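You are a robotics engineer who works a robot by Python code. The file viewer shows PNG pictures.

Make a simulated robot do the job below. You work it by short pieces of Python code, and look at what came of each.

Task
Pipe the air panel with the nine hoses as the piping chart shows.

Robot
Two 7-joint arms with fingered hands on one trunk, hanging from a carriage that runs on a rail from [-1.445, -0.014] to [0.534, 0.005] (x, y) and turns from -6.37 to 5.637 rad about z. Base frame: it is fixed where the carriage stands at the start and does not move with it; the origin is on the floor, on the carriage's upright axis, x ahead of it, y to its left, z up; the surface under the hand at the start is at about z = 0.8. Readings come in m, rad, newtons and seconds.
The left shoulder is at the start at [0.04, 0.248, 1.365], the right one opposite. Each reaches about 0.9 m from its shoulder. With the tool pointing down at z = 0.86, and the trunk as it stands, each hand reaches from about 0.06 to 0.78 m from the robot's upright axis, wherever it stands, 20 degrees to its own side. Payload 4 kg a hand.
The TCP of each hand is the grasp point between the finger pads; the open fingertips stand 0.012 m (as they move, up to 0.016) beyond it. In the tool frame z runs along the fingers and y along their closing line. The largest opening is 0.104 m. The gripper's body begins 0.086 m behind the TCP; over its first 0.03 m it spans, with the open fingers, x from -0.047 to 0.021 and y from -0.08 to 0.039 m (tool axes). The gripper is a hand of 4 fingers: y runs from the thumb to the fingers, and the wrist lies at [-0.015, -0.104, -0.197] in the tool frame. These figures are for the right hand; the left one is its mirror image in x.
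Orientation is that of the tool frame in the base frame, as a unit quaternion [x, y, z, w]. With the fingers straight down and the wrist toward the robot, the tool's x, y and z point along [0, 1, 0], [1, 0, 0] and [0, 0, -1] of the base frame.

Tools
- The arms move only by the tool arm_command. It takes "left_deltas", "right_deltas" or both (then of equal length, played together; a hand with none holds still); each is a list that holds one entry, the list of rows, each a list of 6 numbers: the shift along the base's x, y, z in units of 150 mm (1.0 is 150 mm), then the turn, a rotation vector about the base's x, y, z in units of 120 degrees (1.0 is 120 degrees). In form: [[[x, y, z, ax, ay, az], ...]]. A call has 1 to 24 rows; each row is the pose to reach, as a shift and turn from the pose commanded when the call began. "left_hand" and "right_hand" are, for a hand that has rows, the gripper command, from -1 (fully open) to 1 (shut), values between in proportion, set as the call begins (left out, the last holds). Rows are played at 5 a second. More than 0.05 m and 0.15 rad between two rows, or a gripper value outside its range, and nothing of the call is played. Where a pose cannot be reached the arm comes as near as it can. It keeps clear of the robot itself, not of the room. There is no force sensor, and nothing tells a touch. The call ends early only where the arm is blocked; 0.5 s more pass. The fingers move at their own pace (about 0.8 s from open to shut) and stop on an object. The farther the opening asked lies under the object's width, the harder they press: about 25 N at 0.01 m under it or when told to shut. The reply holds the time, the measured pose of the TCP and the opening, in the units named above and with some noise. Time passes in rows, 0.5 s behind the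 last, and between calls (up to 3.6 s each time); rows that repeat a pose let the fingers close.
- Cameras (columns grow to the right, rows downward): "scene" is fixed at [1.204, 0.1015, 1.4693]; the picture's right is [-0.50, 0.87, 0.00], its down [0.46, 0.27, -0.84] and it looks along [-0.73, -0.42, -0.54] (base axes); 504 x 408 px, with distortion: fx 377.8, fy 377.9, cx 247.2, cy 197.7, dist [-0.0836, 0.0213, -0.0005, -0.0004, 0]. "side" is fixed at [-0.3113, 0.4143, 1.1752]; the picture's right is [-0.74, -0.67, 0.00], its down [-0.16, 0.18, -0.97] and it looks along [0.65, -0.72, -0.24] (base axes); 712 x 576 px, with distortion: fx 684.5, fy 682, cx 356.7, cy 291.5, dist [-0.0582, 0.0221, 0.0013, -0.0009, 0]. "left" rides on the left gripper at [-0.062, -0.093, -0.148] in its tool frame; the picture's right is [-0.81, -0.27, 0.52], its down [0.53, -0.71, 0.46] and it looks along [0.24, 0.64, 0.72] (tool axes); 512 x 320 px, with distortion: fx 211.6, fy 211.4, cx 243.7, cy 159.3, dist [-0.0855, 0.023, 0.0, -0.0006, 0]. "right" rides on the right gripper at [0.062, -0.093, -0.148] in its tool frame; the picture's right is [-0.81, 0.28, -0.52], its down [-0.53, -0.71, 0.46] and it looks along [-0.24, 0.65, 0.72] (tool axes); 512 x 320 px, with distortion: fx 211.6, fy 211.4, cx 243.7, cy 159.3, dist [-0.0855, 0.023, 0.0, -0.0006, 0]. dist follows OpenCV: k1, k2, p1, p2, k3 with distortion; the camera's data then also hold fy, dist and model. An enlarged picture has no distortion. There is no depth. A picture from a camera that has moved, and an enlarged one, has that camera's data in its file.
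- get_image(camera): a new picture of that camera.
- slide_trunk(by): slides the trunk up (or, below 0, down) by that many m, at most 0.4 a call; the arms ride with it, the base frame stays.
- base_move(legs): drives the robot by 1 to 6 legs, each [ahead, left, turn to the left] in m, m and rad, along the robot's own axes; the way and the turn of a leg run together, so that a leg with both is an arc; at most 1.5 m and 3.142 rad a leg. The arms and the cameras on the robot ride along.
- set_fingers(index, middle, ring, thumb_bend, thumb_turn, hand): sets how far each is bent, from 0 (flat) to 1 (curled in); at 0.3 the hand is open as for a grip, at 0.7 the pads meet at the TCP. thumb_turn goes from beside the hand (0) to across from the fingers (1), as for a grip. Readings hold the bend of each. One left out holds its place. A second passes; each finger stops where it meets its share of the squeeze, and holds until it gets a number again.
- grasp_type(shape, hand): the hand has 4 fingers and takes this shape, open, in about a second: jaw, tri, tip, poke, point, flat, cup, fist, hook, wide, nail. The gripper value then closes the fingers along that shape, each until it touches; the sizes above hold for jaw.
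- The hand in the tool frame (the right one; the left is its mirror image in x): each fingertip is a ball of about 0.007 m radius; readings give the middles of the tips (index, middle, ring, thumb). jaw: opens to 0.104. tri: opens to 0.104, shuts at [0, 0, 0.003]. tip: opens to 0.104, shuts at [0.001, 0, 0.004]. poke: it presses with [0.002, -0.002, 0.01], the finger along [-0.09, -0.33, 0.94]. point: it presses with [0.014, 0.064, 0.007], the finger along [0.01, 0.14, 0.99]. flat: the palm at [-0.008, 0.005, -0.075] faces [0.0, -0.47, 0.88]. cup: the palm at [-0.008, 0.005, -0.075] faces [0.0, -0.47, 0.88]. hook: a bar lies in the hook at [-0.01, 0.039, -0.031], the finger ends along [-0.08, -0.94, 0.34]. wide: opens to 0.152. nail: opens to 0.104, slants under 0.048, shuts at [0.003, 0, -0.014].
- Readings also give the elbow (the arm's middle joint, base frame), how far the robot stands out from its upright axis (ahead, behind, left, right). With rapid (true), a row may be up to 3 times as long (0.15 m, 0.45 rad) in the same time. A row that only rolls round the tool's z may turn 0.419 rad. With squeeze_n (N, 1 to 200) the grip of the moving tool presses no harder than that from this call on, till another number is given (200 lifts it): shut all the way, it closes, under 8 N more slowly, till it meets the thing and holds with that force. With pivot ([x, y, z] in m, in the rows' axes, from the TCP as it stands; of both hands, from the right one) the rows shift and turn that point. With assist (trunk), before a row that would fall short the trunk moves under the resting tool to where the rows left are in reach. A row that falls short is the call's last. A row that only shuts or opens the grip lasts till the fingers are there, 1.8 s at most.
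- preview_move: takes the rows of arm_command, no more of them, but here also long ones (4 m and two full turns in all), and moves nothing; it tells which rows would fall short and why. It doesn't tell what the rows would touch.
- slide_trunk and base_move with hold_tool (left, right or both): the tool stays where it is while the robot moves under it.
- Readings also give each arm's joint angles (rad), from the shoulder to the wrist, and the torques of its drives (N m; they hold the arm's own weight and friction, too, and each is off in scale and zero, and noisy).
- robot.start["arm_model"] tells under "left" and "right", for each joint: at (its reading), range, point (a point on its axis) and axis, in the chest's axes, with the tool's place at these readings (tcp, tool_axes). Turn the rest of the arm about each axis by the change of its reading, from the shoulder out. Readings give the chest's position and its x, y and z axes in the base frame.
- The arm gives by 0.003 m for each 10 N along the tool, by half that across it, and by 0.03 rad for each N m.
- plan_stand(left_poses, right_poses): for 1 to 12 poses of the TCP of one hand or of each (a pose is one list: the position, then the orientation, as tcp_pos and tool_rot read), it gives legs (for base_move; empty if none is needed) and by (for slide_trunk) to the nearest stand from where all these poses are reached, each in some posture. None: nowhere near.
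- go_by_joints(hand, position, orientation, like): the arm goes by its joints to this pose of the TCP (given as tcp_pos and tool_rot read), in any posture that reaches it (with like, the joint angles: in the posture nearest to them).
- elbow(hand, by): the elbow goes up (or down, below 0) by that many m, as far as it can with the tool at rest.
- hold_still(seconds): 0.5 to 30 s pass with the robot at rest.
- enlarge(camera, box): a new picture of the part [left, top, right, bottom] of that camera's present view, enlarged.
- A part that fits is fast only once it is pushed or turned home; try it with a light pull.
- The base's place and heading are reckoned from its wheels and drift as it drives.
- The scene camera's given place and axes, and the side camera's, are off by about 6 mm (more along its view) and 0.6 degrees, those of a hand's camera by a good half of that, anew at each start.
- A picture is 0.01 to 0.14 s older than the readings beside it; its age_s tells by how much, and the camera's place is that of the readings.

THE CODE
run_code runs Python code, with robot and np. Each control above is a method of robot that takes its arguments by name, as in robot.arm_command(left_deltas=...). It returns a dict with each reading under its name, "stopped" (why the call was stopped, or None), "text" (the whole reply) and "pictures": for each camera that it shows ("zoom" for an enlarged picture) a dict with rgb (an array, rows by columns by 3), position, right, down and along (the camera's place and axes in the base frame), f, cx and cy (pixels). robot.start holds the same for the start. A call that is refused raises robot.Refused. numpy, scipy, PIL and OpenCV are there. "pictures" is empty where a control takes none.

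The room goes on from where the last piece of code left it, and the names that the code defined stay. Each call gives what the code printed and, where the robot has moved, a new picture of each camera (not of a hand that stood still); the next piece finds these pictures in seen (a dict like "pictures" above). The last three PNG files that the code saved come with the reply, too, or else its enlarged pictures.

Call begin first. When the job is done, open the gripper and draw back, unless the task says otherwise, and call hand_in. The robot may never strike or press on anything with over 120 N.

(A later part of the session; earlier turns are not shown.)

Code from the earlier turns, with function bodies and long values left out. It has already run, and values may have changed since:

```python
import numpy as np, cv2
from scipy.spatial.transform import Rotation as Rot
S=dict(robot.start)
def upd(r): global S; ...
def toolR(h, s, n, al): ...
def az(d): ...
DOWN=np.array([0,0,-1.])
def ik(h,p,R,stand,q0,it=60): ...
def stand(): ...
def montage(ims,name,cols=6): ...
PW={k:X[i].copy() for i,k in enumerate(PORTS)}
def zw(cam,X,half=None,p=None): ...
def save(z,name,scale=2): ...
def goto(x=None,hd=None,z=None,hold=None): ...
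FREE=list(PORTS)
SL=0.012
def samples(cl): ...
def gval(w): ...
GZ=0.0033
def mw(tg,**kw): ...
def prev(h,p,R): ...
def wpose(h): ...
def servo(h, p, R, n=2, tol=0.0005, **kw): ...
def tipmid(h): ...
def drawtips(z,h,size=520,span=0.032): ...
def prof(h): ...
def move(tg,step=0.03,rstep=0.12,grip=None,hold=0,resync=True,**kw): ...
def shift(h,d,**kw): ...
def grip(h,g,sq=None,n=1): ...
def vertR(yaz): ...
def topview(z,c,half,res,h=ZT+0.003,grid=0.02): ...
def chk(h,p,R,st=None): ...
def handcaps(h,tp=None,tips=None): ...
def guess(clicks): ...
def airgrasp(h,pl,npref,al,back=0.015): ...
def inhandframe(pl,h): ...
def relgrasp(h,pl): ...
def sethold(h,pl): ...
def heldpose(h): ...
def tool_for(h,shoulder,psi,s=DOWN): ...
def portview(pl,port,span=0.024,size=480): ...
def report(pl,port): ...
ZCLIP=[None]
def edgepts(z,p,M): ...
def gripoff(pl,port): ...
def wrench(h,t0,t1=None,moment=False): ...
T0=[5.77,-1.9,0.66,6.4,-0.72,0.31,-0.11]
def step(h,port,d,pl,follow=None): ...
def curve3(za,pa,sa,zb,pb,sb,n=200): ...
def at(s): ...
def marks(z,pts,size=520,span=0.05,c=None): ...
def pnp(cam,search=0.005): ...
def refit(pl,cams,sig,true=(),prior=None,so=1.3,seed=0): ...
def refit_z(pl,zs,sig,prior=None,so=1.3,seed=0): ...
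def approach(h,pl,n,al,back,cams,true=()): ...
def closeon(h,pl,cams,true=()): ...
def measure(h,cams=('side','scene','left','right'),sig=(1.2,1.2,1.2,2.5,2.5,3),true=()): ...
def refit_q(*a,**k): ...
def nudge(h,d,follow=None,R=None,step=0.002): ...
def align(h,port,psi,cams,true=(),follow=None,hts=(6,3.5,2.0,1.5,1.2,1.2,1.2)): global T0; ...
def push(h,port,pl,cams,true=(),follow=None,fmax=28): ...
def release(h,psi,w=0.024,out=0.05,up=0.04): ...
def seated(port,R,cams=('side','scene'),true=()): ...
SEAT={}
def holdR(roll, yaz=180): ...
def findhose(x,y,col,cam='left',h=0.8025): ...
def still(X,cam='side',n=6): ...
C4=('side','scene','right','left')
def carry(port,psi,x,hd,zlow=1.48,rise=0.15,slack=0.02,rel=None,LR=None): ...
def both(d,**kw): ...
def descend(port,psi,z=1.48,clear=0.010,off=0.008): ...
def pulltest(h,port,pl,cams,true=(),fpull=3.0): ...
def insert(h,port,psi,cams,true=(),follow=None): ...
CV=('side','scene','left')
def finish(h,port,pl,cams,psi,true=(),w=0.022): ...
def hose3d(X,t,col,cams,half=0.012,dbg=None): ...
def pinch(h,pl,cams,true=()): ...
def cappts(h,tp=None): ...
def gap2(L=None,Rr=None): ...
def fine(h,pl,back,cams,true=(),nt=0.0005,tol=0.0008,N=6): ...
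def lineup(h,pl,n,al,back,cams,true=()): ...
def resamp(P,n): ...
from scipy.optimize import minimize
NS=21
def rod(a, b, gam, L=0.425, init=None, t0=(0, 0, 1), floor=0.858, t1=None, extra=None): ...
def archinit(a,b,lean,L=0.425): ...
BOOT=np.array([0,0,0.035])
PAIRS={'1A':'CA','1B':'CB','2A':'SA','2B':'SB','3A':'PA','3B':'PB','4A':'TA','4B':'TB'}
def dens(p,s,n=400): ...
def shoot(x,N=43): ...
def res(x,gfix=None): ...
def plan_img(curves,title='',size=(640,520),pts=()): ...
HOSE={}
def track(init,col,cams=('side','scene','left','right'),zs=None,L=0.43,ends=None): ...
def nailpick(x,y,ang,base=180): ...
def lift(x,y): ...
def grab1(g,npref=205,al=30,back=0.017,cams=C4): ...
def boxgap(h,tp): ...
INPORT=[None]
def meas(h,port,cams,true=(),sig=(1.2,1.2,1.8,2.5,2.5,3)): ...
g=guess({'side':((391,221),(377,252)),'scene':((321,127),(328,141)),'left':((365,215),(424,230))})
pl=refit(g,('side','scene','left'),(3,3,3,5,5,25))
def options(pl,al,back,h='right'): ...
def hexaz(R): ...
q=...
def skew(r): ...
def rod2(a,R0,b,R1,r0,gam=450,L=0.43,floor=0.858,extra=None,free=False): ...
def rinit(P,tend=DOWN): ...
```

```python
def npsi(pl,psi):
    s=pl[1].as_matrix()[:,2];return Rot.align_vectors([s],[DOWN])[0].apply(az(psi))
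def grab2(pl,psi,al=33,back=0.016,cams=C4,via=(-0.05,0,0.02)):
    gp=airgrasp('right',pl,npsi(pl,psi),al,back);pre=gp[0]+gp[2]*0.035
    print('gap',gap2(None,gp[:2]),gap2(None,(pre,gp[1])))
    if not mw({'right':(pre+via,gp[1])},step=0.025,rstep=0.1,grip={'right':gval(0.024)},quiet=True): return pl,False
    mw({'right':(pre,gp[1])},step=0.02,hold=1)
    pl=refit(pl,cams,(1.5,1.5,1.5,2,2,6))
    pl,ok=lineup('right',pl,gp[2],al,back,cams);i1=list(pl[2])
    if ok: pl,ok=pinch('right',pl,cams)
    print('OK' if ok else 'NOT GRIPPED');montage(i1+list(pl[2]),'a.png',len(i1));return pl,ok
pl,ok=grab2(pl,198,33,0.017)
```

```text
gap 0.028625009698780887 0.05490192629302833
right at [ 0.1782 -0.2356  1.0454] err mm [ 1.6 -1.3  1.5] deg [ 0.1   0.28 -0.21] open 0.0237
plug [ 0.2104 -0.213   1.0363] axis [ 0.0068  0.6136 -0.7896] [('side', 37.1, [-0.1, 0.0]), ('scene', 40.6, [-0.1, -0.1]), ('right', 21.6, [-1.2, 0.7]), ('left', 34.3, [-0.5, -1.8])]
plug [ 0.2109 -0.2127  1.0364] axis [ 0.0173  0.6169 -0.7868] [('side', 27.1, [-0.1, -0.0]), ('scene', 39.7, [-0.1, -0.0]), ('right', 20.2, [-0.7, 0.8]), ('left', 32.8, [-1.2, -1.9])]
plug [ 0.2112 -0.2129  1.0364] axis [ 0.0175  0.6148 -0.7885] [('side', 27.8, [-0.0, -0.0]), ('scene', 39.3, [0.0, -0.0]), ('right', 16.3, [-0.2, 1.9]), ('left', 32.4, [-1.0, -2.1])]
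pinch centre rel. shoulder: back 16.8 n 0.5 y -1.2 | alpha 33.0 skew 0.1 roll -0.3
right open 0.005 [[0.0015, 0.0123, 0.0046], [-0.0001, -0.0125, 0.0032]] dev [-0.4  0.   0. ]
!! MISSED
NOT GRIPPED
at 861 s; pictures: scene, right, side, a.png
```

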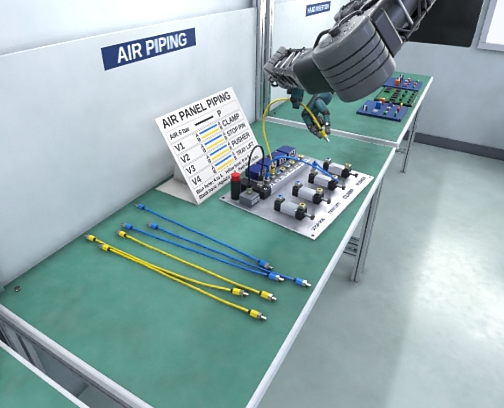

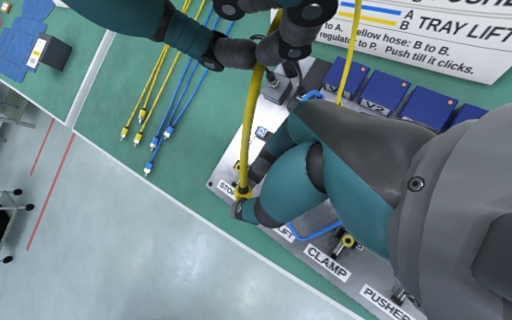

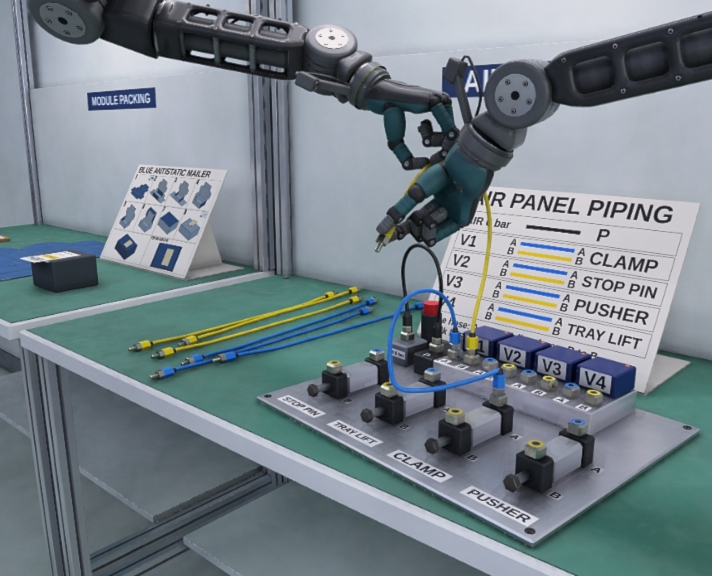

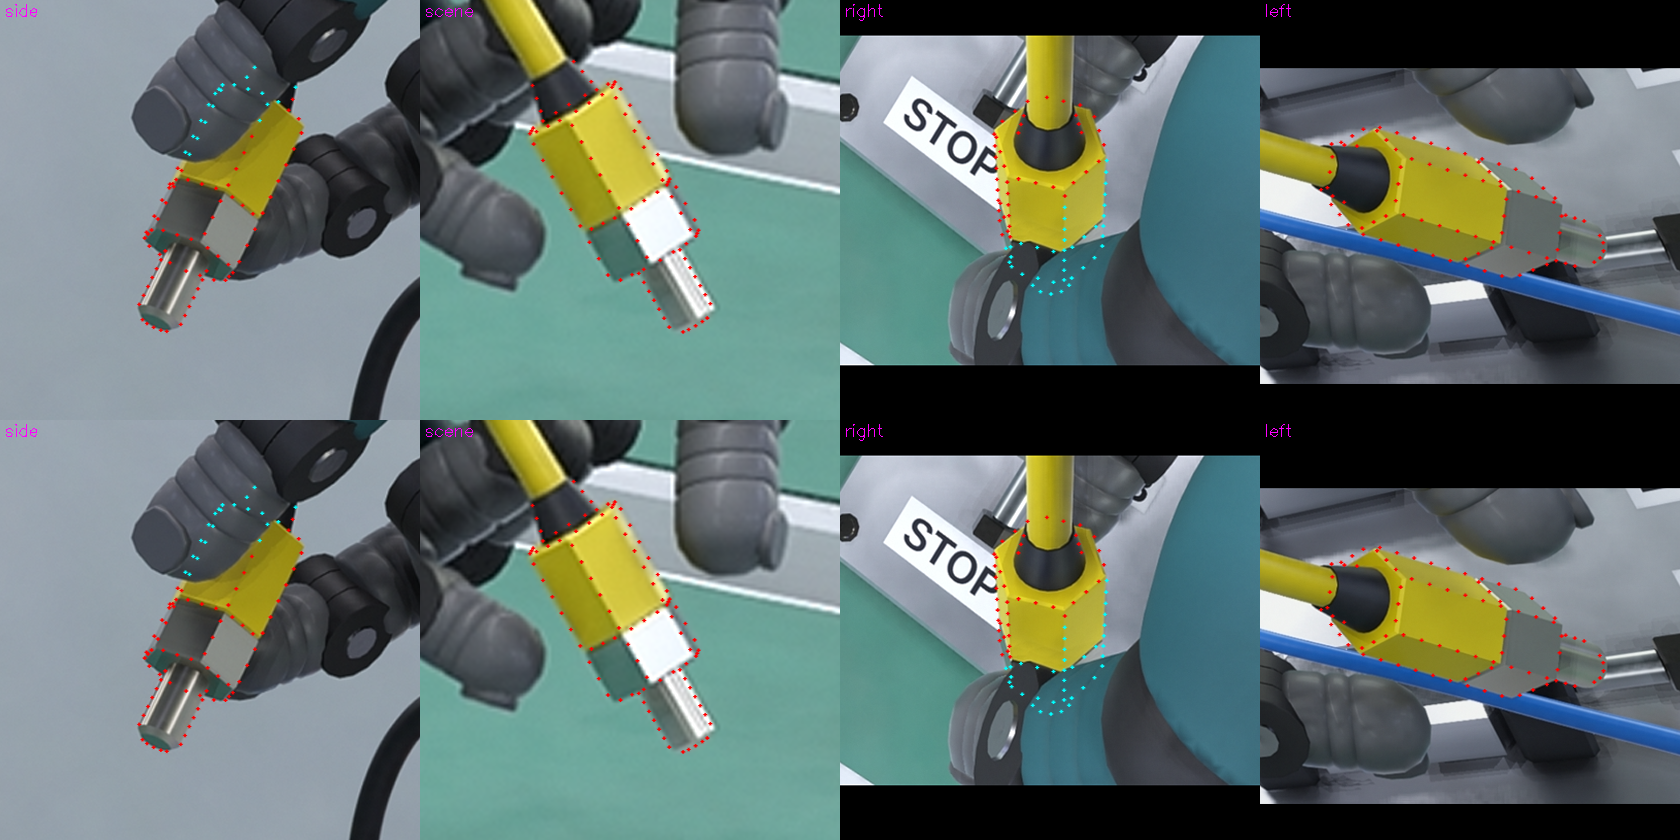

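```python
def tipsep(h): t=np.array(S[h+'_fingertips']);return np.linalg.norm(t[0]-t[3])
def pinch(h,pl,cams,true=(),first=True):
    if first: grip(h,1.0,4,n=8)
    if not 0.019<tipsep(h)<0.031: print('!! MISSED');return pl,False
    grip(h,1.0,10,n=2);grip(h,1.0,22,n=3)
    if not (0.0185<tipsep(h)<0.028 and S[h+'_opening']>0.003): print('!! LOST');return pl,False
    pl=refit(pl,cams,(1.5,1.5,1.5,3,3,5),true);relgrasp(h,pl);sethold(h,pl);return pl,True
pl,ok=pinch('right',pl,C4,first=False);i1=list(pl[2])
def letgo():
    grip('left',gval(0.05),6,n=5)
    upd(robot.grasp_type(shape='tip',hand='left'));upd(robot.hold_still(seconds=1.0))
    c=wpose('left')[0]
    return [marks(zw(k,c,half=hf),[c],span=0.09,size=420) for k,hf in(('side',110),('scene',60),('right',200),('left',200))]
if ok: montage(i1+letgo(),'a.png',4)
```

```text
right open 0.005 [[0.0014, 0.0111, 0.005], [0.0008, -0.0119, 0.0024]] dev [ 0.   0.1 -0.1]
right open 0.0049 [[0.0014, 0.0111, 0.005], [0.0, -0.0114, 0.0033]] dev [0. 0. 0.]
plug [ 0.2118 -0.2127  1.0367] axis [ 0.0214  0.6364 -0.7711] [('side', 22.5, [0.0, -0.0]), ('scene', 30.4, [-0.0, 0.1]), ('right', 4.4, [-0.2, 1.4]), ('left', 17.4, [-0.9, -2.1])]
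pinch centre rel. shoulder: back 15.8 n 0.4 y -0.9 | alpha 32.3 skew -1.3 roll 4.0
left open 0.0498 [[-0.0015, 0.0318, -0.0122], [-0.0009, -0.0336, -0.0135]] dev [0. 0. 0.]
at 868 s; pictures: scene, left, side, a.png
```

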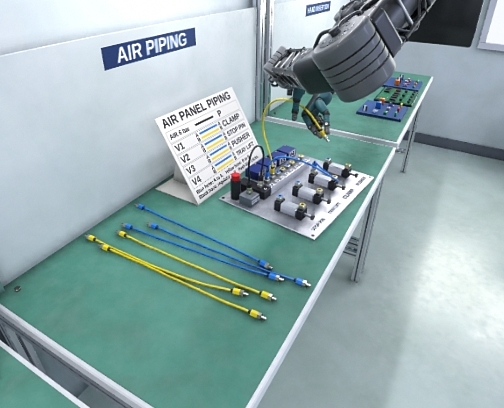

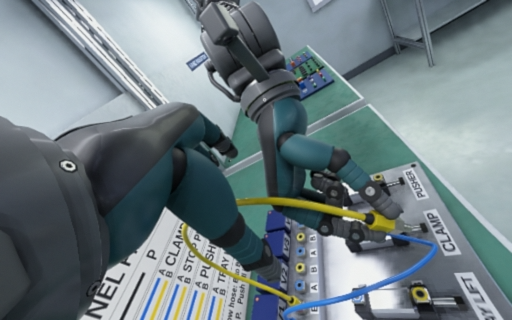

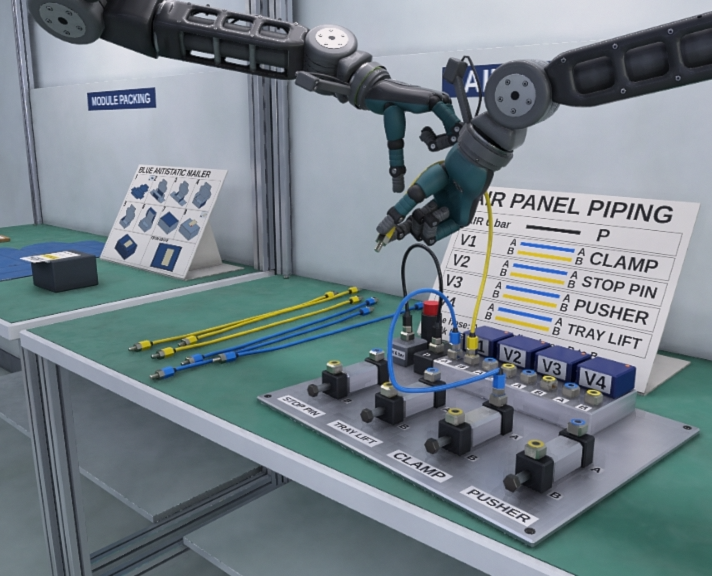

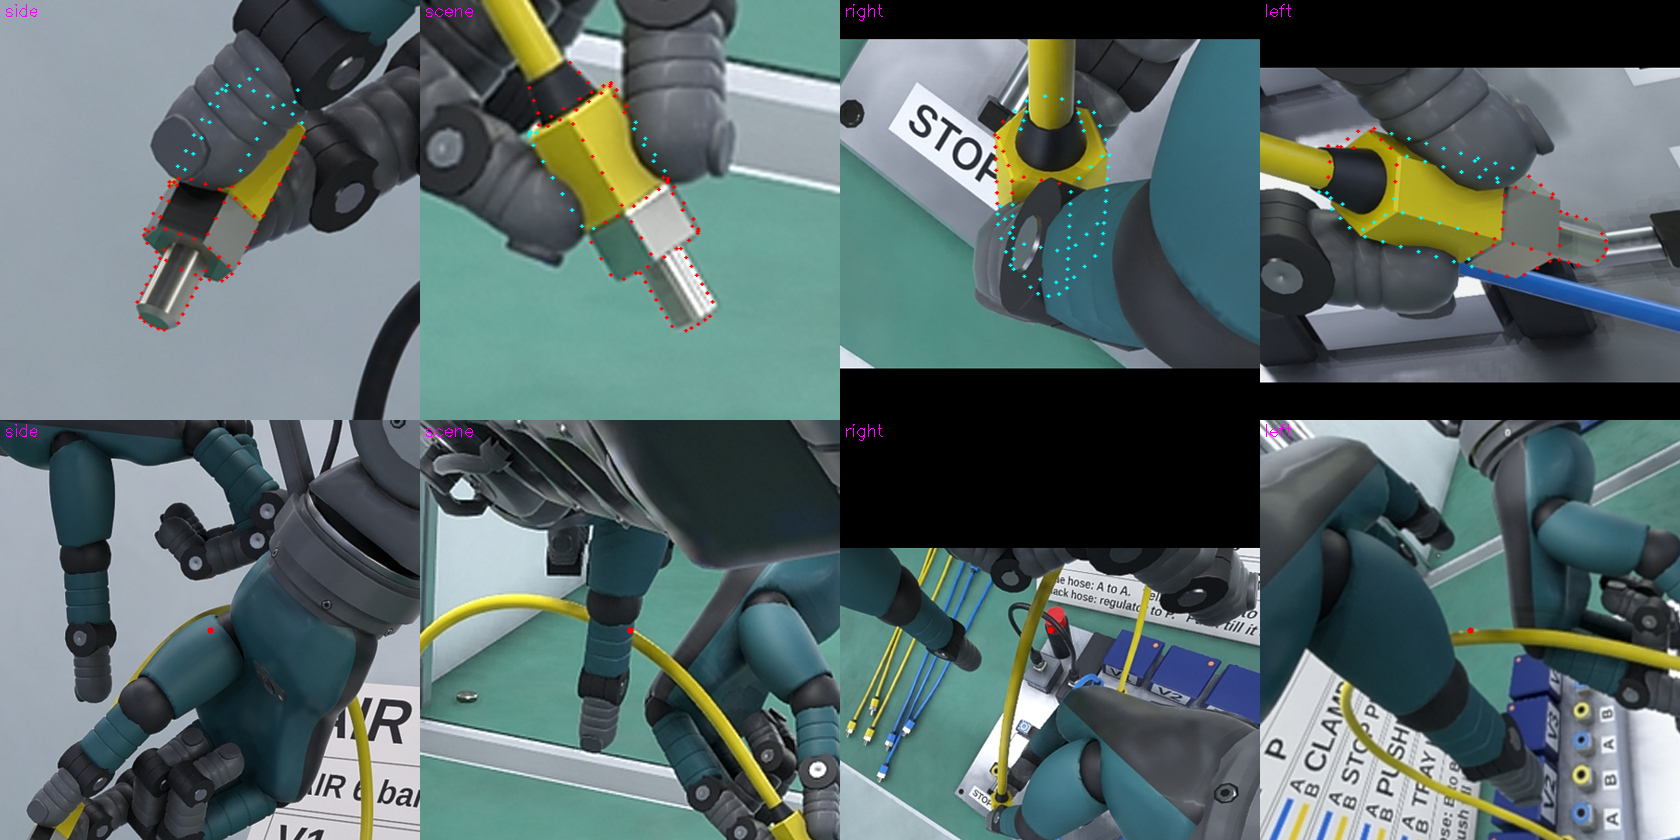

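```python
shift('left',[0.01,0,0.07],step=0.012,quiet=True)
HOSE['P']=rod2(PW['P']+BOOT,np.eye(3),PW['AIR']+BOOT,*(lambda r:(r[1],r[0]))(rinit(archinit(PW['P']+BOOT,PW['AIR']+BOOT,0,0.25))),L=0.25,free=True)[0]
def obst(skip=()):
    O=[];r=[];nm=[]
    for k,P in HOSE.items():
        if k in skip: continue
        Q=resamp(P,80);O.append(Q);r+=[0.003]*80;nm+=['hose'+k]*80
    for k in PW:
        if k not in FREE and k in PW: O.append(PW[k]+np.linspace(0.004,0.028,5)[:,None]*[0,0,1]);r+=[0.008]*5;nm+=['plug'+k]*5
    return np.concatenate(O),np.array(r),nm
def hgap(h,tp,skip=()):
    P,r=cappts(h,tp);O,ro,nm=obst(skip);D=np.linalg.norm(P[:,None]-O[None],axis=2)-r[:,None]-ro[None];out={}
    for j in np.argsort(D.min(0)):
        if nm[j] not in out: out[nm[j]]=(round(float(D[:,j].min()*1e3)),int(D[:,j].argmin()//7))
        if len(out)>=3: break
    return out
for psi in(140,155,170,185,200):
    t=tool_for('right',PW['CB'],psi);print(psi,hgap('right',t),end=' ');chk('right',*t)
mw({'right':tool_for('right',np.array([0.16,-0.205,0.98]),185)},step=0.010,rstep=0.05,quiet=True)
mw({'right':tool_for('right',PW['CB']+[0,0,0.06],165)},step=0.012,rstep=0.05,quiet=True)
grip('left',gval(0.03),200,n=3)
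mw({'right':tool_for('right',PW['CB']+[0,0,0.022],165)},step=0.008,hold=1)
pl=measure('right',sig=(2,2,2,3,3,4));report(pl,'CB')
montage(portview(pl,'CB',size=420),'a.png',4)
```

```text
140 {'hose1A': (20, 3), 'plugCA': (55, 1), 'plug1B': (195, 0)} right [-0.49  0.22 -0.98  1.63 -1.24 -1.07  2.45] err 0.0 margin 0.55 elbow [-0.23  0.07  1.19]
155 {'hose1A': (20, 0), 'plugCA': (51, 1), 'plug1B': (193, 0)} right [-0.47  0.35 -0.98  1.71 -1.17 -0.87  2.29] err 0.0 margin 0.68 elbow [-0.27  0.06  1.19]
170 {'hose1A': (17, 0), 'plugCA': (42, 8), 'plug1B': (188, 1)} right [-0.45  0.44 -0.94  1.76 -1.04 -0.64  2.07] err 0.0 margin 0.7 elbow [-0.3   0.05  1.2 ]
185 {'hose1A': (15, 0), 'plugCA': (32, 8), 'plug1B': (181, 8)} right [-0.38  0.53 -0.94  1.79 -0.77 -0.45  1.76] err 0.0 margin 0.73 elbow [-0.32  0.02  1.2 ]
200 {'hose1A': (12, 1), 'plugCA': (26, 8), 'plug1B': (172, 8)} right [-0.18  0.64 -1.09  1.79 -0.41 -0.34  1.45] err 0.0 margin 0.73 elbow [-0.35 -0.04  1.21]
left open 0.0303 [[0.0008, 0.0209, 0.0035], [-0.001, -0.0219, 0.0022]] dev [0.1 0.  0. ]
right at [ 0.0885 -0.2008  0.898 ] err mm [-0.5  0.8  2.7] deg [0.03 0.12 0.08] open 0.0044
plug [ 0.0902 -0.2013  0.8782] axis [-0.0341 -0.0152 -0.9993] [('side', 14.0, [-0.1, -0.0]), ('scene', 15.7, [0.0, 0.0]), ('left', 9.4, [-0.3, -2.2]), ('right', 5.1, [0.4, 0.5])]
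== tip-port mm x -1.14 y 2.82 z 10.72 | tilt x -2.0 y -0.9 deg | shoulder gap 22.71
at 880 s; pictures: scene, right, left, side, a.png
```

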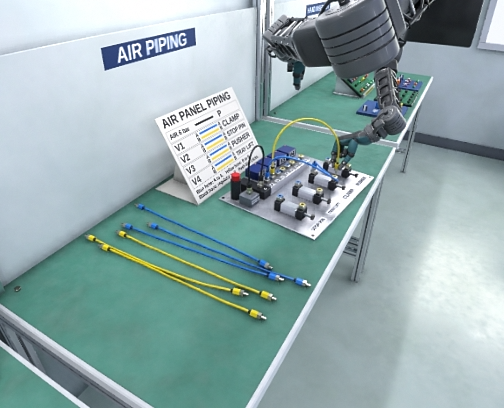

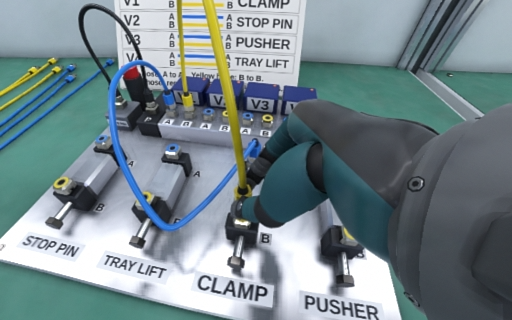

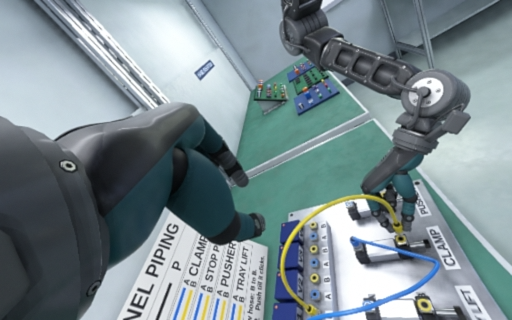

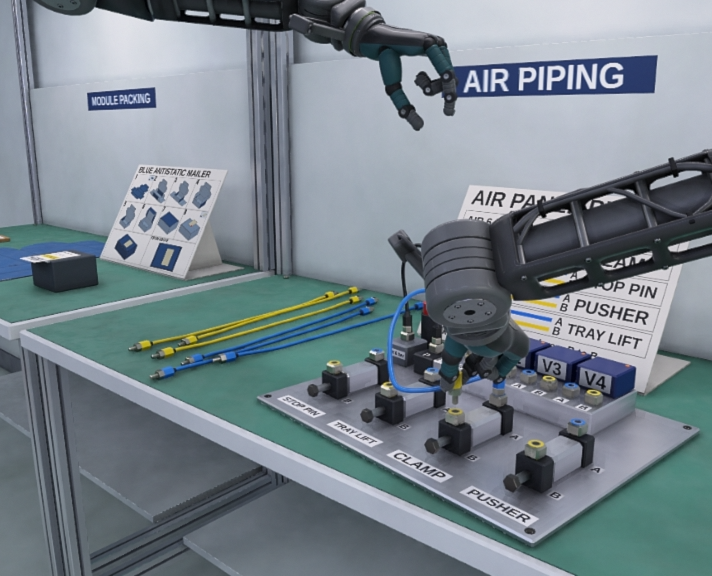

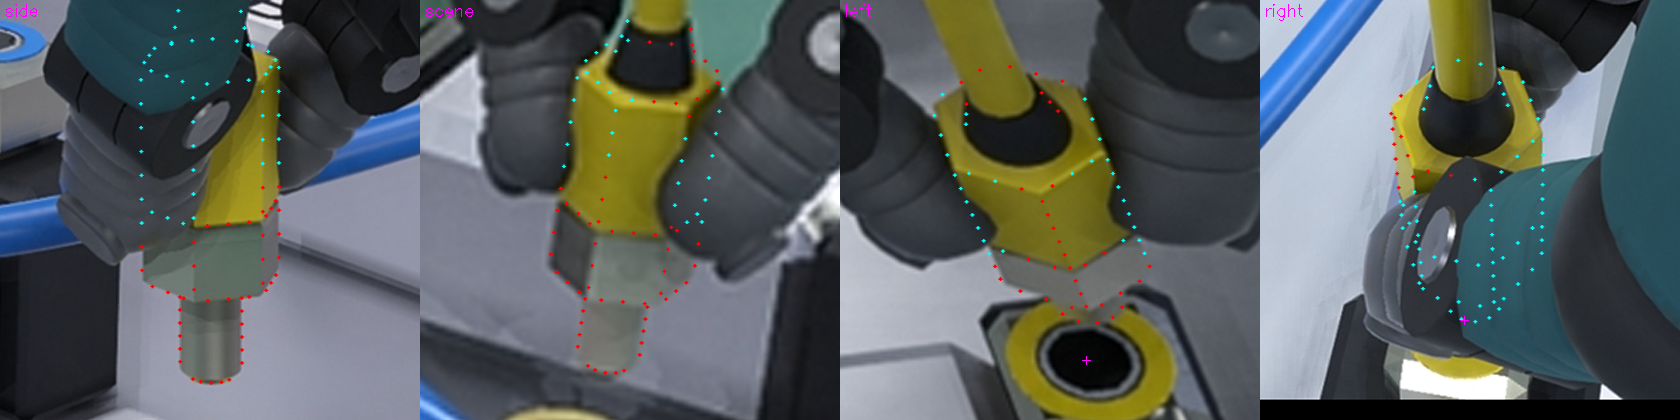

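```python
pl,st,ims=insert('right','CB',165,CV,(),None);print(st)
if st=='held':
    pl=finish('right','CB',pl,CV,165)
    shift('right',az(155)*0.04+[0,0,0.025],step=0.010,quiet=True)
    shift('right',az(170)*0.05+[0,0,0.04],step=0.015,quiet=True)
    q=seated('CB',pl[1],('side','scene','right','left'));ims+=q[2][:3]
montage(ims,'a.png',3)
```

```text
tip  0.66  0.51   5.96 tilt  0.4  0.1  [('side', 16.4, [-0.1, 0.0]), ('scene', 16.5, [-0.0, -0.0]), ('left', 10.3, [-0.2, -2.3])]
   tip -0.17  0.14   3.74 tilt  0.5 -0.2  [('side', 16.4, [-0.0, 0.0]), ('scene', 19.5, [-0.1, 0.0]), ('left', 10.6, [0.1, -2.3])]
   tip -0.41 -0.39   1.92 tilt  0.5 -0.5  [('side', 15.8, [-0.0, -0.0]), ('scene', 18.4, [-0.0, 0.0]), ('left', 8.7, [0.9, -2.1])]
   tip -0.11 -0.12   2.19 tilt  1.1 -0.8  [('side', 15.7, [0.1, 0.0]), ('scene', 17.8, [-0.1, -0.0]), ('left', 8.9, [0.6, -1.8])]
cmd [ 0.1  0.1 -4. ] moved [ 1.2  1.5 -3.3] F [-0.3 -0.3  1.5]   tip -0.10  0.00  -1.77 tilt -1.2 -1.5  [('side', 14.6, [-0.0, 0.0]), ('scene', 14.0, [-0.0, -0.0]), ('left', 8.8, [-0.3, -2.0])]
cmd [ 0.1 -0.  -2.5] moved [ 0.3 -1.1 -1.8] F [-0.4  0.3  3.7]   tip  0.05 -0.26  -3.34 tilt -1.2 -0.9  [('side', 13.6, [-0.1, 0.0]), ('scene', 11.9, [0.0, 0.0]), ('left', 9.5, [-0.1, -2.1])]
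cmd [-0.5 -0.1 -3. ] moved [-1.5  0.4 -3.8] F [-0.7  1.3  5.2]   tip -0.29  0.42  -5.59 tilt -0.6  1.6  [('side', 12.7, [-0.1, -0.0]), ('scene', 10.5, [-0.0, -0.0]), ('left', 9.9, [-0.2, -2.2])]
cmd [ 0.   0.3 -3. ] moved [ 0.7 -0.8 -1.8] F [-0.6 -0.4  8.1]   tip -0.15  0.03  -6.39 tilt -1.2  0.7  [('side', 11.9, [-0.0, 0.0]), ('scene', 12.3, [-0.0, -0.0]), ('left', 8.3, [0.3, -1.9])]
cmd [-0.3  0.2 -3. ] moved [-1.3  0.5  0.5] F [-0.3 -0.7 12.6]   tip -0.34  0.33  -8.01 tilt -1.5  2.7  [('side', 13.4, [-0.0, -0.0]), ('scene', 14.5, [-0.1, 0.0]), ('left', 11.4, [0.0, -2.3])]
cmd [-0.3  0.8 -3. ] moved [-1.   0.5 -4.3] F [-0.1 -0.7 10.9]   tip  0.36  0.42 -12.18 tilt  1.1  2.9  [('side', 10.1, [-0.0, -0.1]), ('scene', 13.5, [0.0, 0.0]), ('left', 11.2, [0.0, -2.1])]
home
seat F [-0.  -1.9 12.9]   tip  0.02  0.19 -12.60 tilt  0.2  1.4  [('side', 8.9, [-0.0, 0.0]), ('scene', 18.2, [-0.0, 0.0]), ('left', 9.2, [0.1, -2.3])]
up 6.0 F [ 1.1 -1.   3.4]; up 2.8 F [ 1.2 -0.8 -2.5]; up 1.5 F [ 1.3  0.3 -9.2]; 
   tip -0.20  0.10 -11.06 tilt  1.2 -1.6  [('side', 9.4, [-0.0, 0.0]), ('scene', 18.1, [-0.0, -0.0]), ('left', 9.9, [0.2, -1.9])]
   tip  0.43 -0.09 -11.00 tilt  2.1 -1.1  [('side', 11.0, [-0.1, 0.0]), ('scene', 14.3, [-0.0, -0.0]), ('left', 8.9, [0.3, -1.5])]
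reseat F [ 1.6 -0.5  3.2] HELD
held
final F [ 0.1 -1.3  8.2]   tip -0.08  0.57 -11.63 tilt  0.1  3.5  [('side', 12.2, [-0.1, 0.0]), ('scene', 11.3, [-0.0, -0.0]), ('left', 10.7, [-0.2, -2.0])]
right open 0.0215 [[0.0001, 0.0179, 0.0042], [0.0013, -0.0206, 0.003]] dev [ 3.6  1.3 -4.8]
CB gap 0.05 plug [ 0.091  -0.2046  0.8555] axis [ 0.0093  0.0214 -0.9997] [('side', 27.5, [-0.1, -0.1]), ('scene', 23.8, [-0.0, 0.1]), ('right', 26.3, [0.9, -0.7]), ('left', 26.9, [0.2, -1.9])]
at 902 s; pictures: scene, right, side, a.png
```

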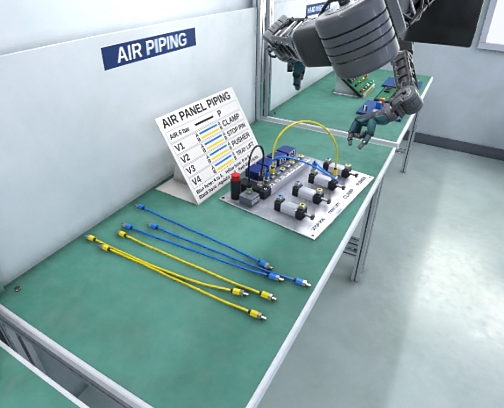

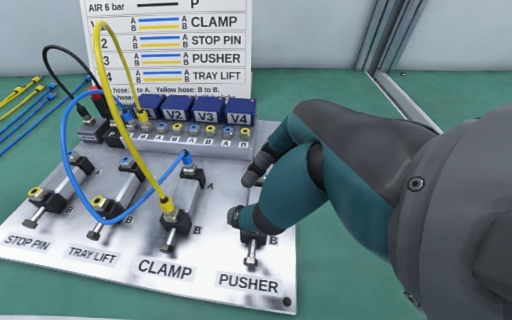

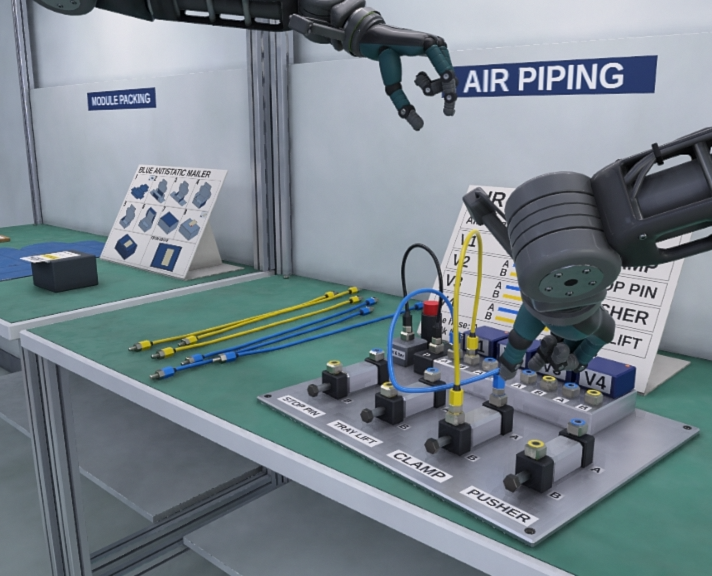

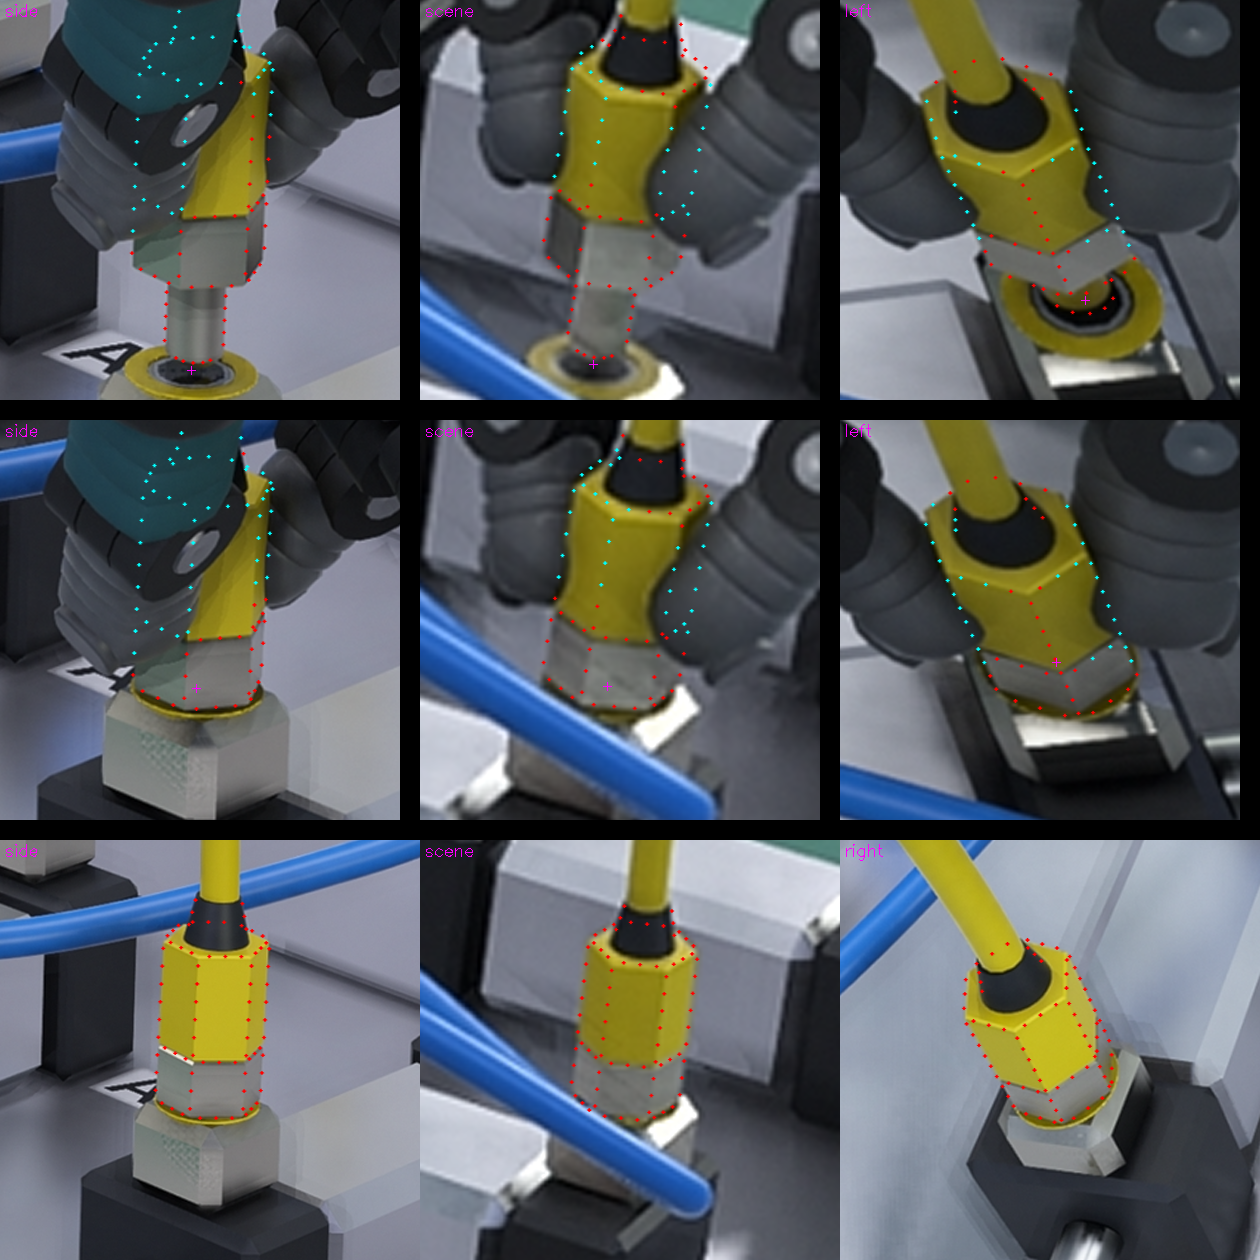

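```python
def pulltest(h,port,pl,cams,true=(),fpull=2.2):
    g=gripoff(pl,port);ok,m=nudge(h,[-0.5*g[0],-0.5*g[1],-2]);F=wrench(h,T0)[0];print('seat F',np.round(F,1),end='');pl,d,tilt=meas(h,port,cams,true)
    for i in range(9):
        dz=np.clip((F[2]+fpull)*0.4,1.1,6);lat=np.clip(F[:2]*0.2,-1,1);ok,m=nudge(h,[*lat,dz]);F=wrench(h,T0)[0];print('up',round(dz,1),'F',np.round(F,1),end='; ')
        if F[2]<-fpull: break
        if i>=3:
            pl,d,tilt=meas(h,port,cams,true)
            if d[2]>-9.5: return pl,False
    print();pl,d,tilt=meas(h,port,cams,true);held=d[2]<-10.6
    ok,m=nudge(h,[*np.clip(F[:2]*0.3,-1.5,1.5),(F[2]-5)*0.45]);F=wrench(h,T0)[0];pl,d,tilt=meas(h,port,cams,true);print('reseat F',np.round(F,1),'HELD' if held else 'CAME OUT')
    nudge(h,[*np.clip(F[:2]*0.3,-1.5,1.5),F[2]*0.3]);return pl,held
def stdarch(v):
    a=PW[v]+BOOT;b=PW[PAIRS[v]]+BOOT;r0,Re=rinit(archinit(a,b,0,0.43));return rod2(a,np.eye(3),b,Re,r0,free=True)[0]
def armgap(h,tp,st=None,skip=()):
    q,e,m,P=ik(h,np.array(tp[0]),tp[1],st or stand(),S[h+'_joint angles']);O,ro,nm=obst(skip);A=np.array([P[3]+(P[5]-P[3])*t for t in np.linspace(0,1,15)])
    D=np.linalg.norm(A[:,None]-O[None],axis=2)-0.05;return 'err %.3f margin %.2f forearm %d %s'%(e,m,D.min()*1e3,nm[D.min(0).argmin()]),np.round(q,1).tolist()
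shift('right',[-0.02,-0.06,0.08],step=0.025,quiet=True)
P,ims=track(stdarch('1B'),'B');HOSE['1B']=P;print(np.round(P[::3],3));montage(ims,'a.png',4)
def toolnom(port,psi,al=31,up=0.0,h='right'):
    R=toolR(h,DOWN,az(psi),al);return PW[port]+[0,0,0.0165+up]-R.apply([0,0,GZ]),R
for psi in(190,210,225): t=toolnom('2A',psi);print('2A',psi,hgap('right',t),armgap('right',t,(0.05,-85,1.48)))
for psi in(110,125,140,165):
    t=toolnom('SA',psi);print('SA',psi,hgap('right',t))
    for st in((0.15,-85,1.48),(0.28,-85,1.48),(0.28,-105,1.48),(0.4,-105,1.48)): print('    ',st,armgap('right',t,st))
PARK=(np.array([0.42,-0.33,1.11]),toolR('right',DOWN,az(195),30));print(armgap('right',PARK,(0.38,-85,1.5)))
```

```text
[[ 0.19  -0.393  0.888]
 [ 0.185 -0.393  0.942]
 [ 0.176 -0.381  0.993]
 [ 0.159 -0.35   1.032]
 [ 0.138 -0.303  1.049]
 [ 0.12  -0.255  1.034]
 [ 0.105 -0.22   0.995]
 [ 0.096 -0.206  0.944]
 [ 0.091 -0.204  0.89 ]]
2A 190 {'hose1B': (-1, 16), 'plug1B': (17, 0), 'plug1A': (47, 0)} ('err 0.000 margin 0.69 forearm 57 hose1B', [0.2, 0.3, -1.1, 1.4, -0.1, -0.5, 1.4])
2A 210 {'plug1B': (11, 0), 'hose1B': (21, 0), 'plug1A': (41, 0)} ('err 0.000 margin 0.78 forearm 94 hose1B', [0.5, 0.4, -1.4, 1.3, 0.5, -0.3, 0.9])
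2A 225 {'plug1B': (6, 0), 'hose1B': (16, 1), 'plug1A': (37, 0)} ('err 0.000 margin 0.48 forearm 113 hose1B', [1.0, 0.3, -2.1, 1.2, 0.4, 0.0, 1.5])
SA 110 {'hose1A': (14, 14), 'plugP': (73, 0), 'hoseP': (78, 1)}
     (0.15, -85, 1.48) ('err 0.002 margin 0.00 forearm 131 hose1B', [0.0, -0.4, -1.0, 0.8, -1.0, -1.5, 2.8])
     (0.28, -85, 1.48) ('err 0.000 margin 0.28 forearm 140 hose1A', [-0.3, -0.1, -0.8, 1.4, -1.1, -1.4, 2.6])
     (0.28, -105, 1.48) ('err 0.000 margin 0.25 forearm 142 hose1A', [-0.2, -0.2, -1.0, 1.2, -1.1, -1.3, 2.5])
     (0.4, -105, 1.48) ('err 0.000 margin 0.45 forearm 142 hose1A', [-0.3, 0.0, -0.8, 1.5, -1.1, -1.1, 2.3])
SA 125 {'hose1A': (3, 13), 'plugP': (67, 1), 'hoseP': (72, 1)}
     (0.15, -85, 1.48) ('err 0.000 margin 0.14 forearm 118 hose1A', [-0.1, -0.3, -1.0, 1.1, -1.1, -1.3, 2.6])
     (0.28, -85, 1.48) ('err 0.000 margin 0.41 forearm 120 hose1A', [-0.3, 0.0, -0.8, 1.5, -1.1, -1.2, 2.4])
     (0.28, -105, 1.48) ('err 0.000 margin 0.37 forearm 120 hose1A', [-0.2, -0.0, -1.0, 1.4, -1.1, -1.1, 2.3])
     (0.4, -105, 1.48) ('err 0.000 margin 0.56 forearm 120 hose1A', [-0.3, 0.2, -0.8, 1.6, -1.0, -0.9, 2.1])
SA 140 {'hose1A': (-4, 13), 'plugP': (62, 1), 'hoseP': (65, 2)}
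     (0.15, -85, 1.48) ('err 0.000 margin 0.27 forearm 98 hose1A', [-0.1, -0.1, -1.0, 1.2, -1.0, -1.2, 2.4])
     (0.28, -85, 1.48) ('err 0.000 margin 0.52 forearm 98 hose1A', [-0.4, 0.1, -0.8, 1.6, -1.0, -1.0, 2.2])
     (0.28, -105, 1.48) ('err 0.000 margin 0.48 forearm 98 hose1A', [-0.2, 0.1, -1.0, 1.5, -1.0, -0.9, 2.0])
     (0.4, -105, 1.48) ('err 0.000 margin 0.67 forearm 98 hose1A', [-0.3, 0.3, -0.8, 1.7, -0.8, -0.7, 1.9])
SA 165 {'hose1A': (-17, 13), 'plugP': (50, 8), 'hoseP': (54, 8)}
     (0.15, -85, 1.48) ('err 0.000 margin 0.45 forearm 53 hose1B', [-0.1, 0.0, -1.0, 1.4, -0.8, -0.8, 2.0])
     (0.28, -85, 1.48) ('err 0.000 margin 0.71 forearm 62 hose1B', [-0.3, 0.3, -0.8, 1.7, -0.7, -0.7, 1.8])
     (0.28, -105, 1.48) ('err 0.000 margin 0.64 forearm 66 hose1B', [-0.1, 0.2, -1.0, 1.6, -0.5, -0.6, 1.6])
     (0.4, -105, 1.48) ('err 0.000 margin 0.82 forearm 67 hose1A', [-0.1, 0.5, -0.9, 1.7, -0.3, -0.5, 1.5])
('err 0.000 margin 0.23 forearm 179 hose1B', [0.3, 0.7, -1.1, 2.3, 0.2, -1.0, 1.4])
at 904 s; pictures: scene, right, side, a.png
```

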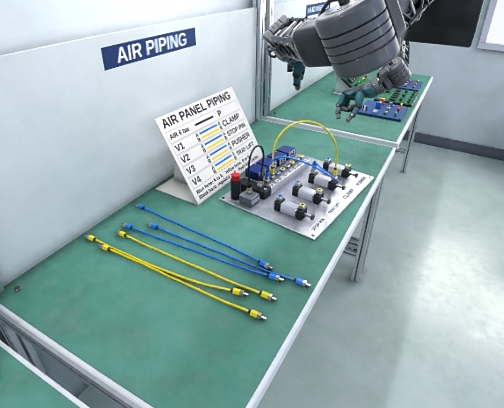

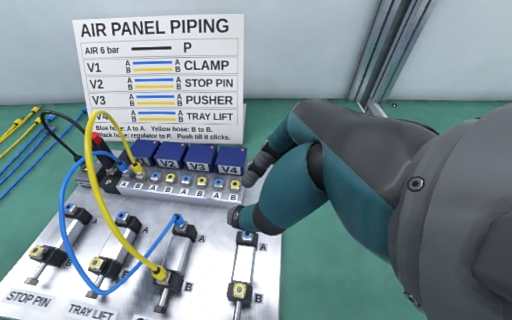

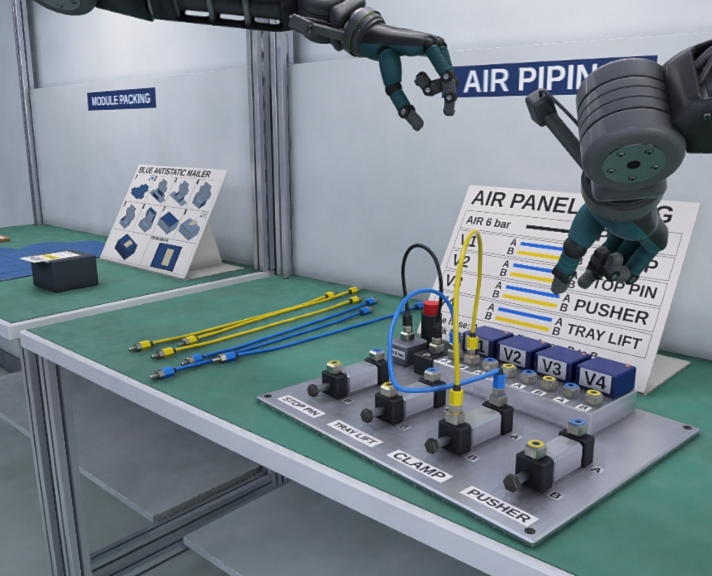

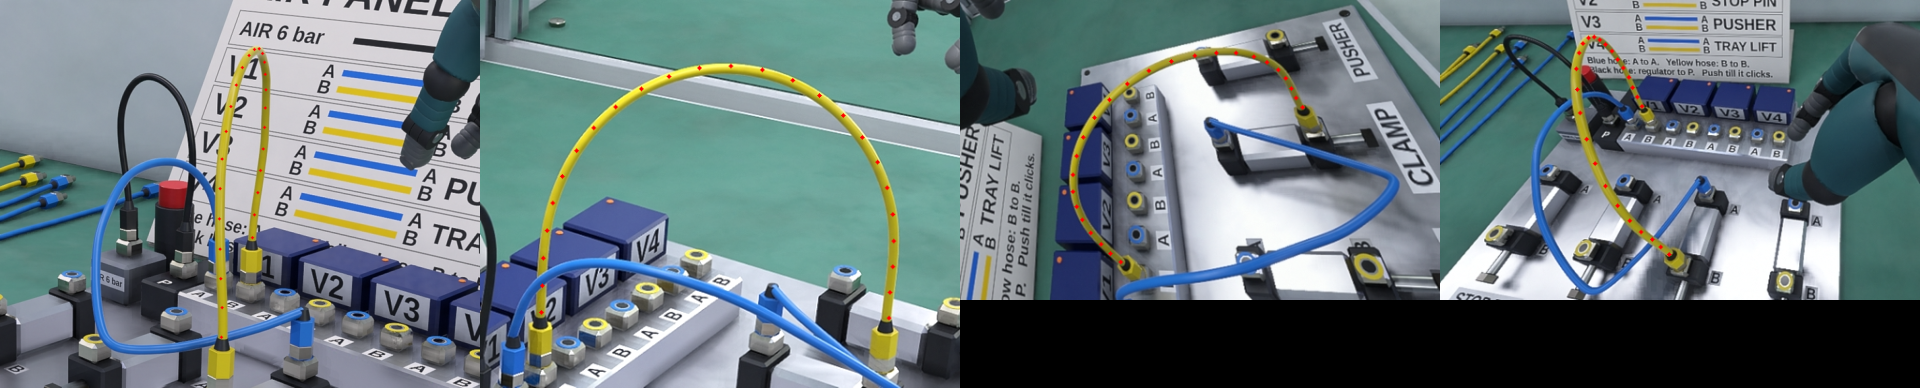

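```python
H0=dict(HOSE);F0=list(FREE)
for v in('2A','2B','3A','3B','4A','4B'):
    for port in(v,PAIRS[v]):
        out=[]
        for h,psis in(('right',range(90,271,15)),('left',range(-90,91,15))):
            if port==v and h=='left': continue
            row=[]
            for psi in psis:
                g=[hgap(h,toolnom(port,psi,33,up,h)) for up in(0,0.03)];g=min((list(x.items())[0] for x in g),key=lambda t:t[1][0]);row.append('%d:%d%s'%(psi,g[1][0],g[0][4:] if g[1][0]<10 else ''))
            out.append(h[0]+' '+' '.join(row))
        print(port,'\n    '.join(out));FREE.remove(port)
    HOSE[v]=stdarch(v)
im=plan_img([(P,(0,80,255) if k[-1]=='A' else (230,180,0)) for k,P in HOSE.items()],size=(900,730));save(im,'a.png',1)
HOSE=H0;FREE[:]=F0
```

```text
2A r 90:-41A 105:01B 120:11B 135:-291B 150:-371B 165:-31B 180:-131B 195:15 210:11 225:61B 240:31B 255:-21B 270:-81B
SA r 90:33 105:19 120:71A 135:-71A 150:-121A 165:-161A 180:-171A 195:-171A 210:-301B 225:-401B 240:-441B 255:-241B 270:-14P
    l -90:-7P -75:1P -60:5P -45:10 -30:26 -15:40 0:49 15:55 30:60 45:51 60:38 75:27 90:17
2B r 90:-172A 105:-12A 120:-271B 135:-461B 150:-81B 165:-131B 180:15 195:15 210:10 225:62A 240:22A 255:-32A 270:-92A
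SB r 90:61 105:55 120:43 135:27 150:12 165:31A 180:01A 195:-31A 210:-81A 225:-161B 240:-191B 255:-192A 270:-382A
    l -90:-152A -75:-172A -60:-22A -45:13 -30:25 -15:32 0:37 15:42 30:48 45:53 60:59 75:63 90:52
3A r 90:-92B 105:-281B 120:-431B 135:-151B 150:-91B 165:17 180:20 195:16 210:11 225:62B 240:32B 255:-32B 270:-82B
PA r 90:24 105:40 120:60 135:82 150:87 165:93 180:94 195:89 210:85 225:80 240:75 255:70 270:61
    l -90:37 -75:71B -60:-211B -45:-371B -30:-421B -15:-331B 0:-91B 15:21 30:38 45:40 60:44 75:58 90:66
3B r 90:-311B 105:-401B 120:-221B 135:-31B 150:-153A 165:-433A 180:-183A 195:-133A 210:-13A 225:53A 240:23A 255:-33A 270:-93A
PB r 90:56 105:60 120:55 135:51 150:45 165:41 180:34 195:26 210:14 225:-13A 240:-163A 255:-163A 270:-143A
    l -90:-183A -75:-291B -60:-421B -45:-361B -30:-61B -15:10 0:15 15:15 30:26 45:43 60:54 75:61 90:66
4A r 90:-401B 105:-271B 120:-93B 135:-393B 150:-323A 165:-243A 180:-103A 195:-73A 210:11 225:63B 240:33B 255:-23B 270:-83B
TA r 90:-111A 105:-161A 120:-121A 135:-21A 150:51B 165:-251B 180:-321B 195:-61B 210:-273B 225:-373B 240:-433B 255:-453A 270:-162A
    l -90:-34P -75:-18P -60:-141A -45:-302A -30:-181A -15:-272B 0:-202B 15:-131A 30:-131A 45:-91A 60:-111A 75:-131A 90:-221B
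4B r 90:-321B 105:-103B 120:-363B 135:-363B 150:-153A 165:-83A 180:-13A 195:15 210:10 225:64A 240:24A 255:-34A 270:-94A
TB r 90:-81A 105:-61A 120:-91A 135:-51A 150:11A 165:31A 180:-61A 195:-131B 210:-151B 225:-151B 240:-153B 255:-184A 270:-454A
    l -90:-452A -75:-312A -60:-142B -45:-172B -30:-131A -15:-71A 0:-61A 15:01A 30:-51A 45:-91A 60:-91A 75:-61A 90:31A
at 904 s; pictures: a.png
```

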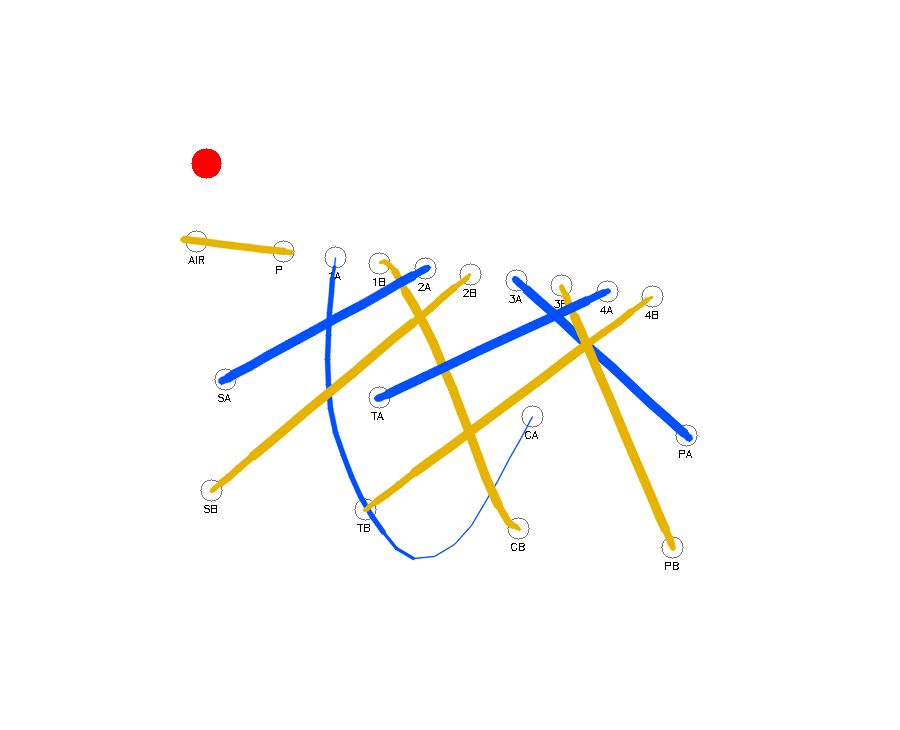

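```python
def topick(x,y,x0=0.38):
    goto(z=1.635)
    xs=stand()[0];mw({'right':(PARK[0]+[xs-0.38,0,0.135],PARK[1]),'left':(np.array([xs+x-x0,y-0.03,1.20]),vertR(180))},step=0.03,rstep=0.1,quiet=True)
    upd(robot.grasp_type(shape='nail',hand='left'));grip('left',gval(0.018),n=1)
    goto(x0,-85,1.50)
    mw({'left':(np.array([x+0.002,y,0.86]),vertR(180))},step=0.03,hold=1)
    save(topview(zw('left',np.array([x,y+0.04,0.80]),half=170),np.array([x,y+0.05,0.8]),0.12,0.0003),'a.png',1)
print(wpose('right')[0],wpose('left')[0],armgap('left',(np.array([0.53,-0.35,0.795]),vertR(180)),(0.38,-85,1.5)),armgap('left',(np.array([0.53,-0.38,1.065]),vertR(180)),(0.38,-85,1.5)))
shift('right',[0,-0.03,0.02],quiet=True)
topick(0.53,-0.345)
```

```text
[-0.0275 -0.2326  1.0231] [ 0.2099 -0.3088  1.1913] ('err 0.000 margin 0.80 forearm 261 hoseP', [0.3, 0.4, -0.9, 1.0, 1.4, -0.8, -1.6]) ('err 0.000 margin 0.63 forearm 373 hoseP', [0.6, 0.8, -1.0, 1.9, 1.4, -1.0, -0.9])
stand [  0.0717 -85.1874   1.6321] [0.0727, 0.0021, -1.492]
left open 0.0186 [[-0.003, 0.0167, -0.0139], [-0.0033, -0.0172, -0.0149]] dev [ 0.  -0.1  0.1]
stand [  0.3841 -85.2735   1.5017] [0.3814, 0.0041, -1.489]
left at [ 0.5305 -0.3456  0.8612] err mm [-2.2 -0.3  1.6] deg [ 0.16  0.   -0.  ] open 0.0185
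at 918 s; pictures: scene, right, left, side, a.png
```

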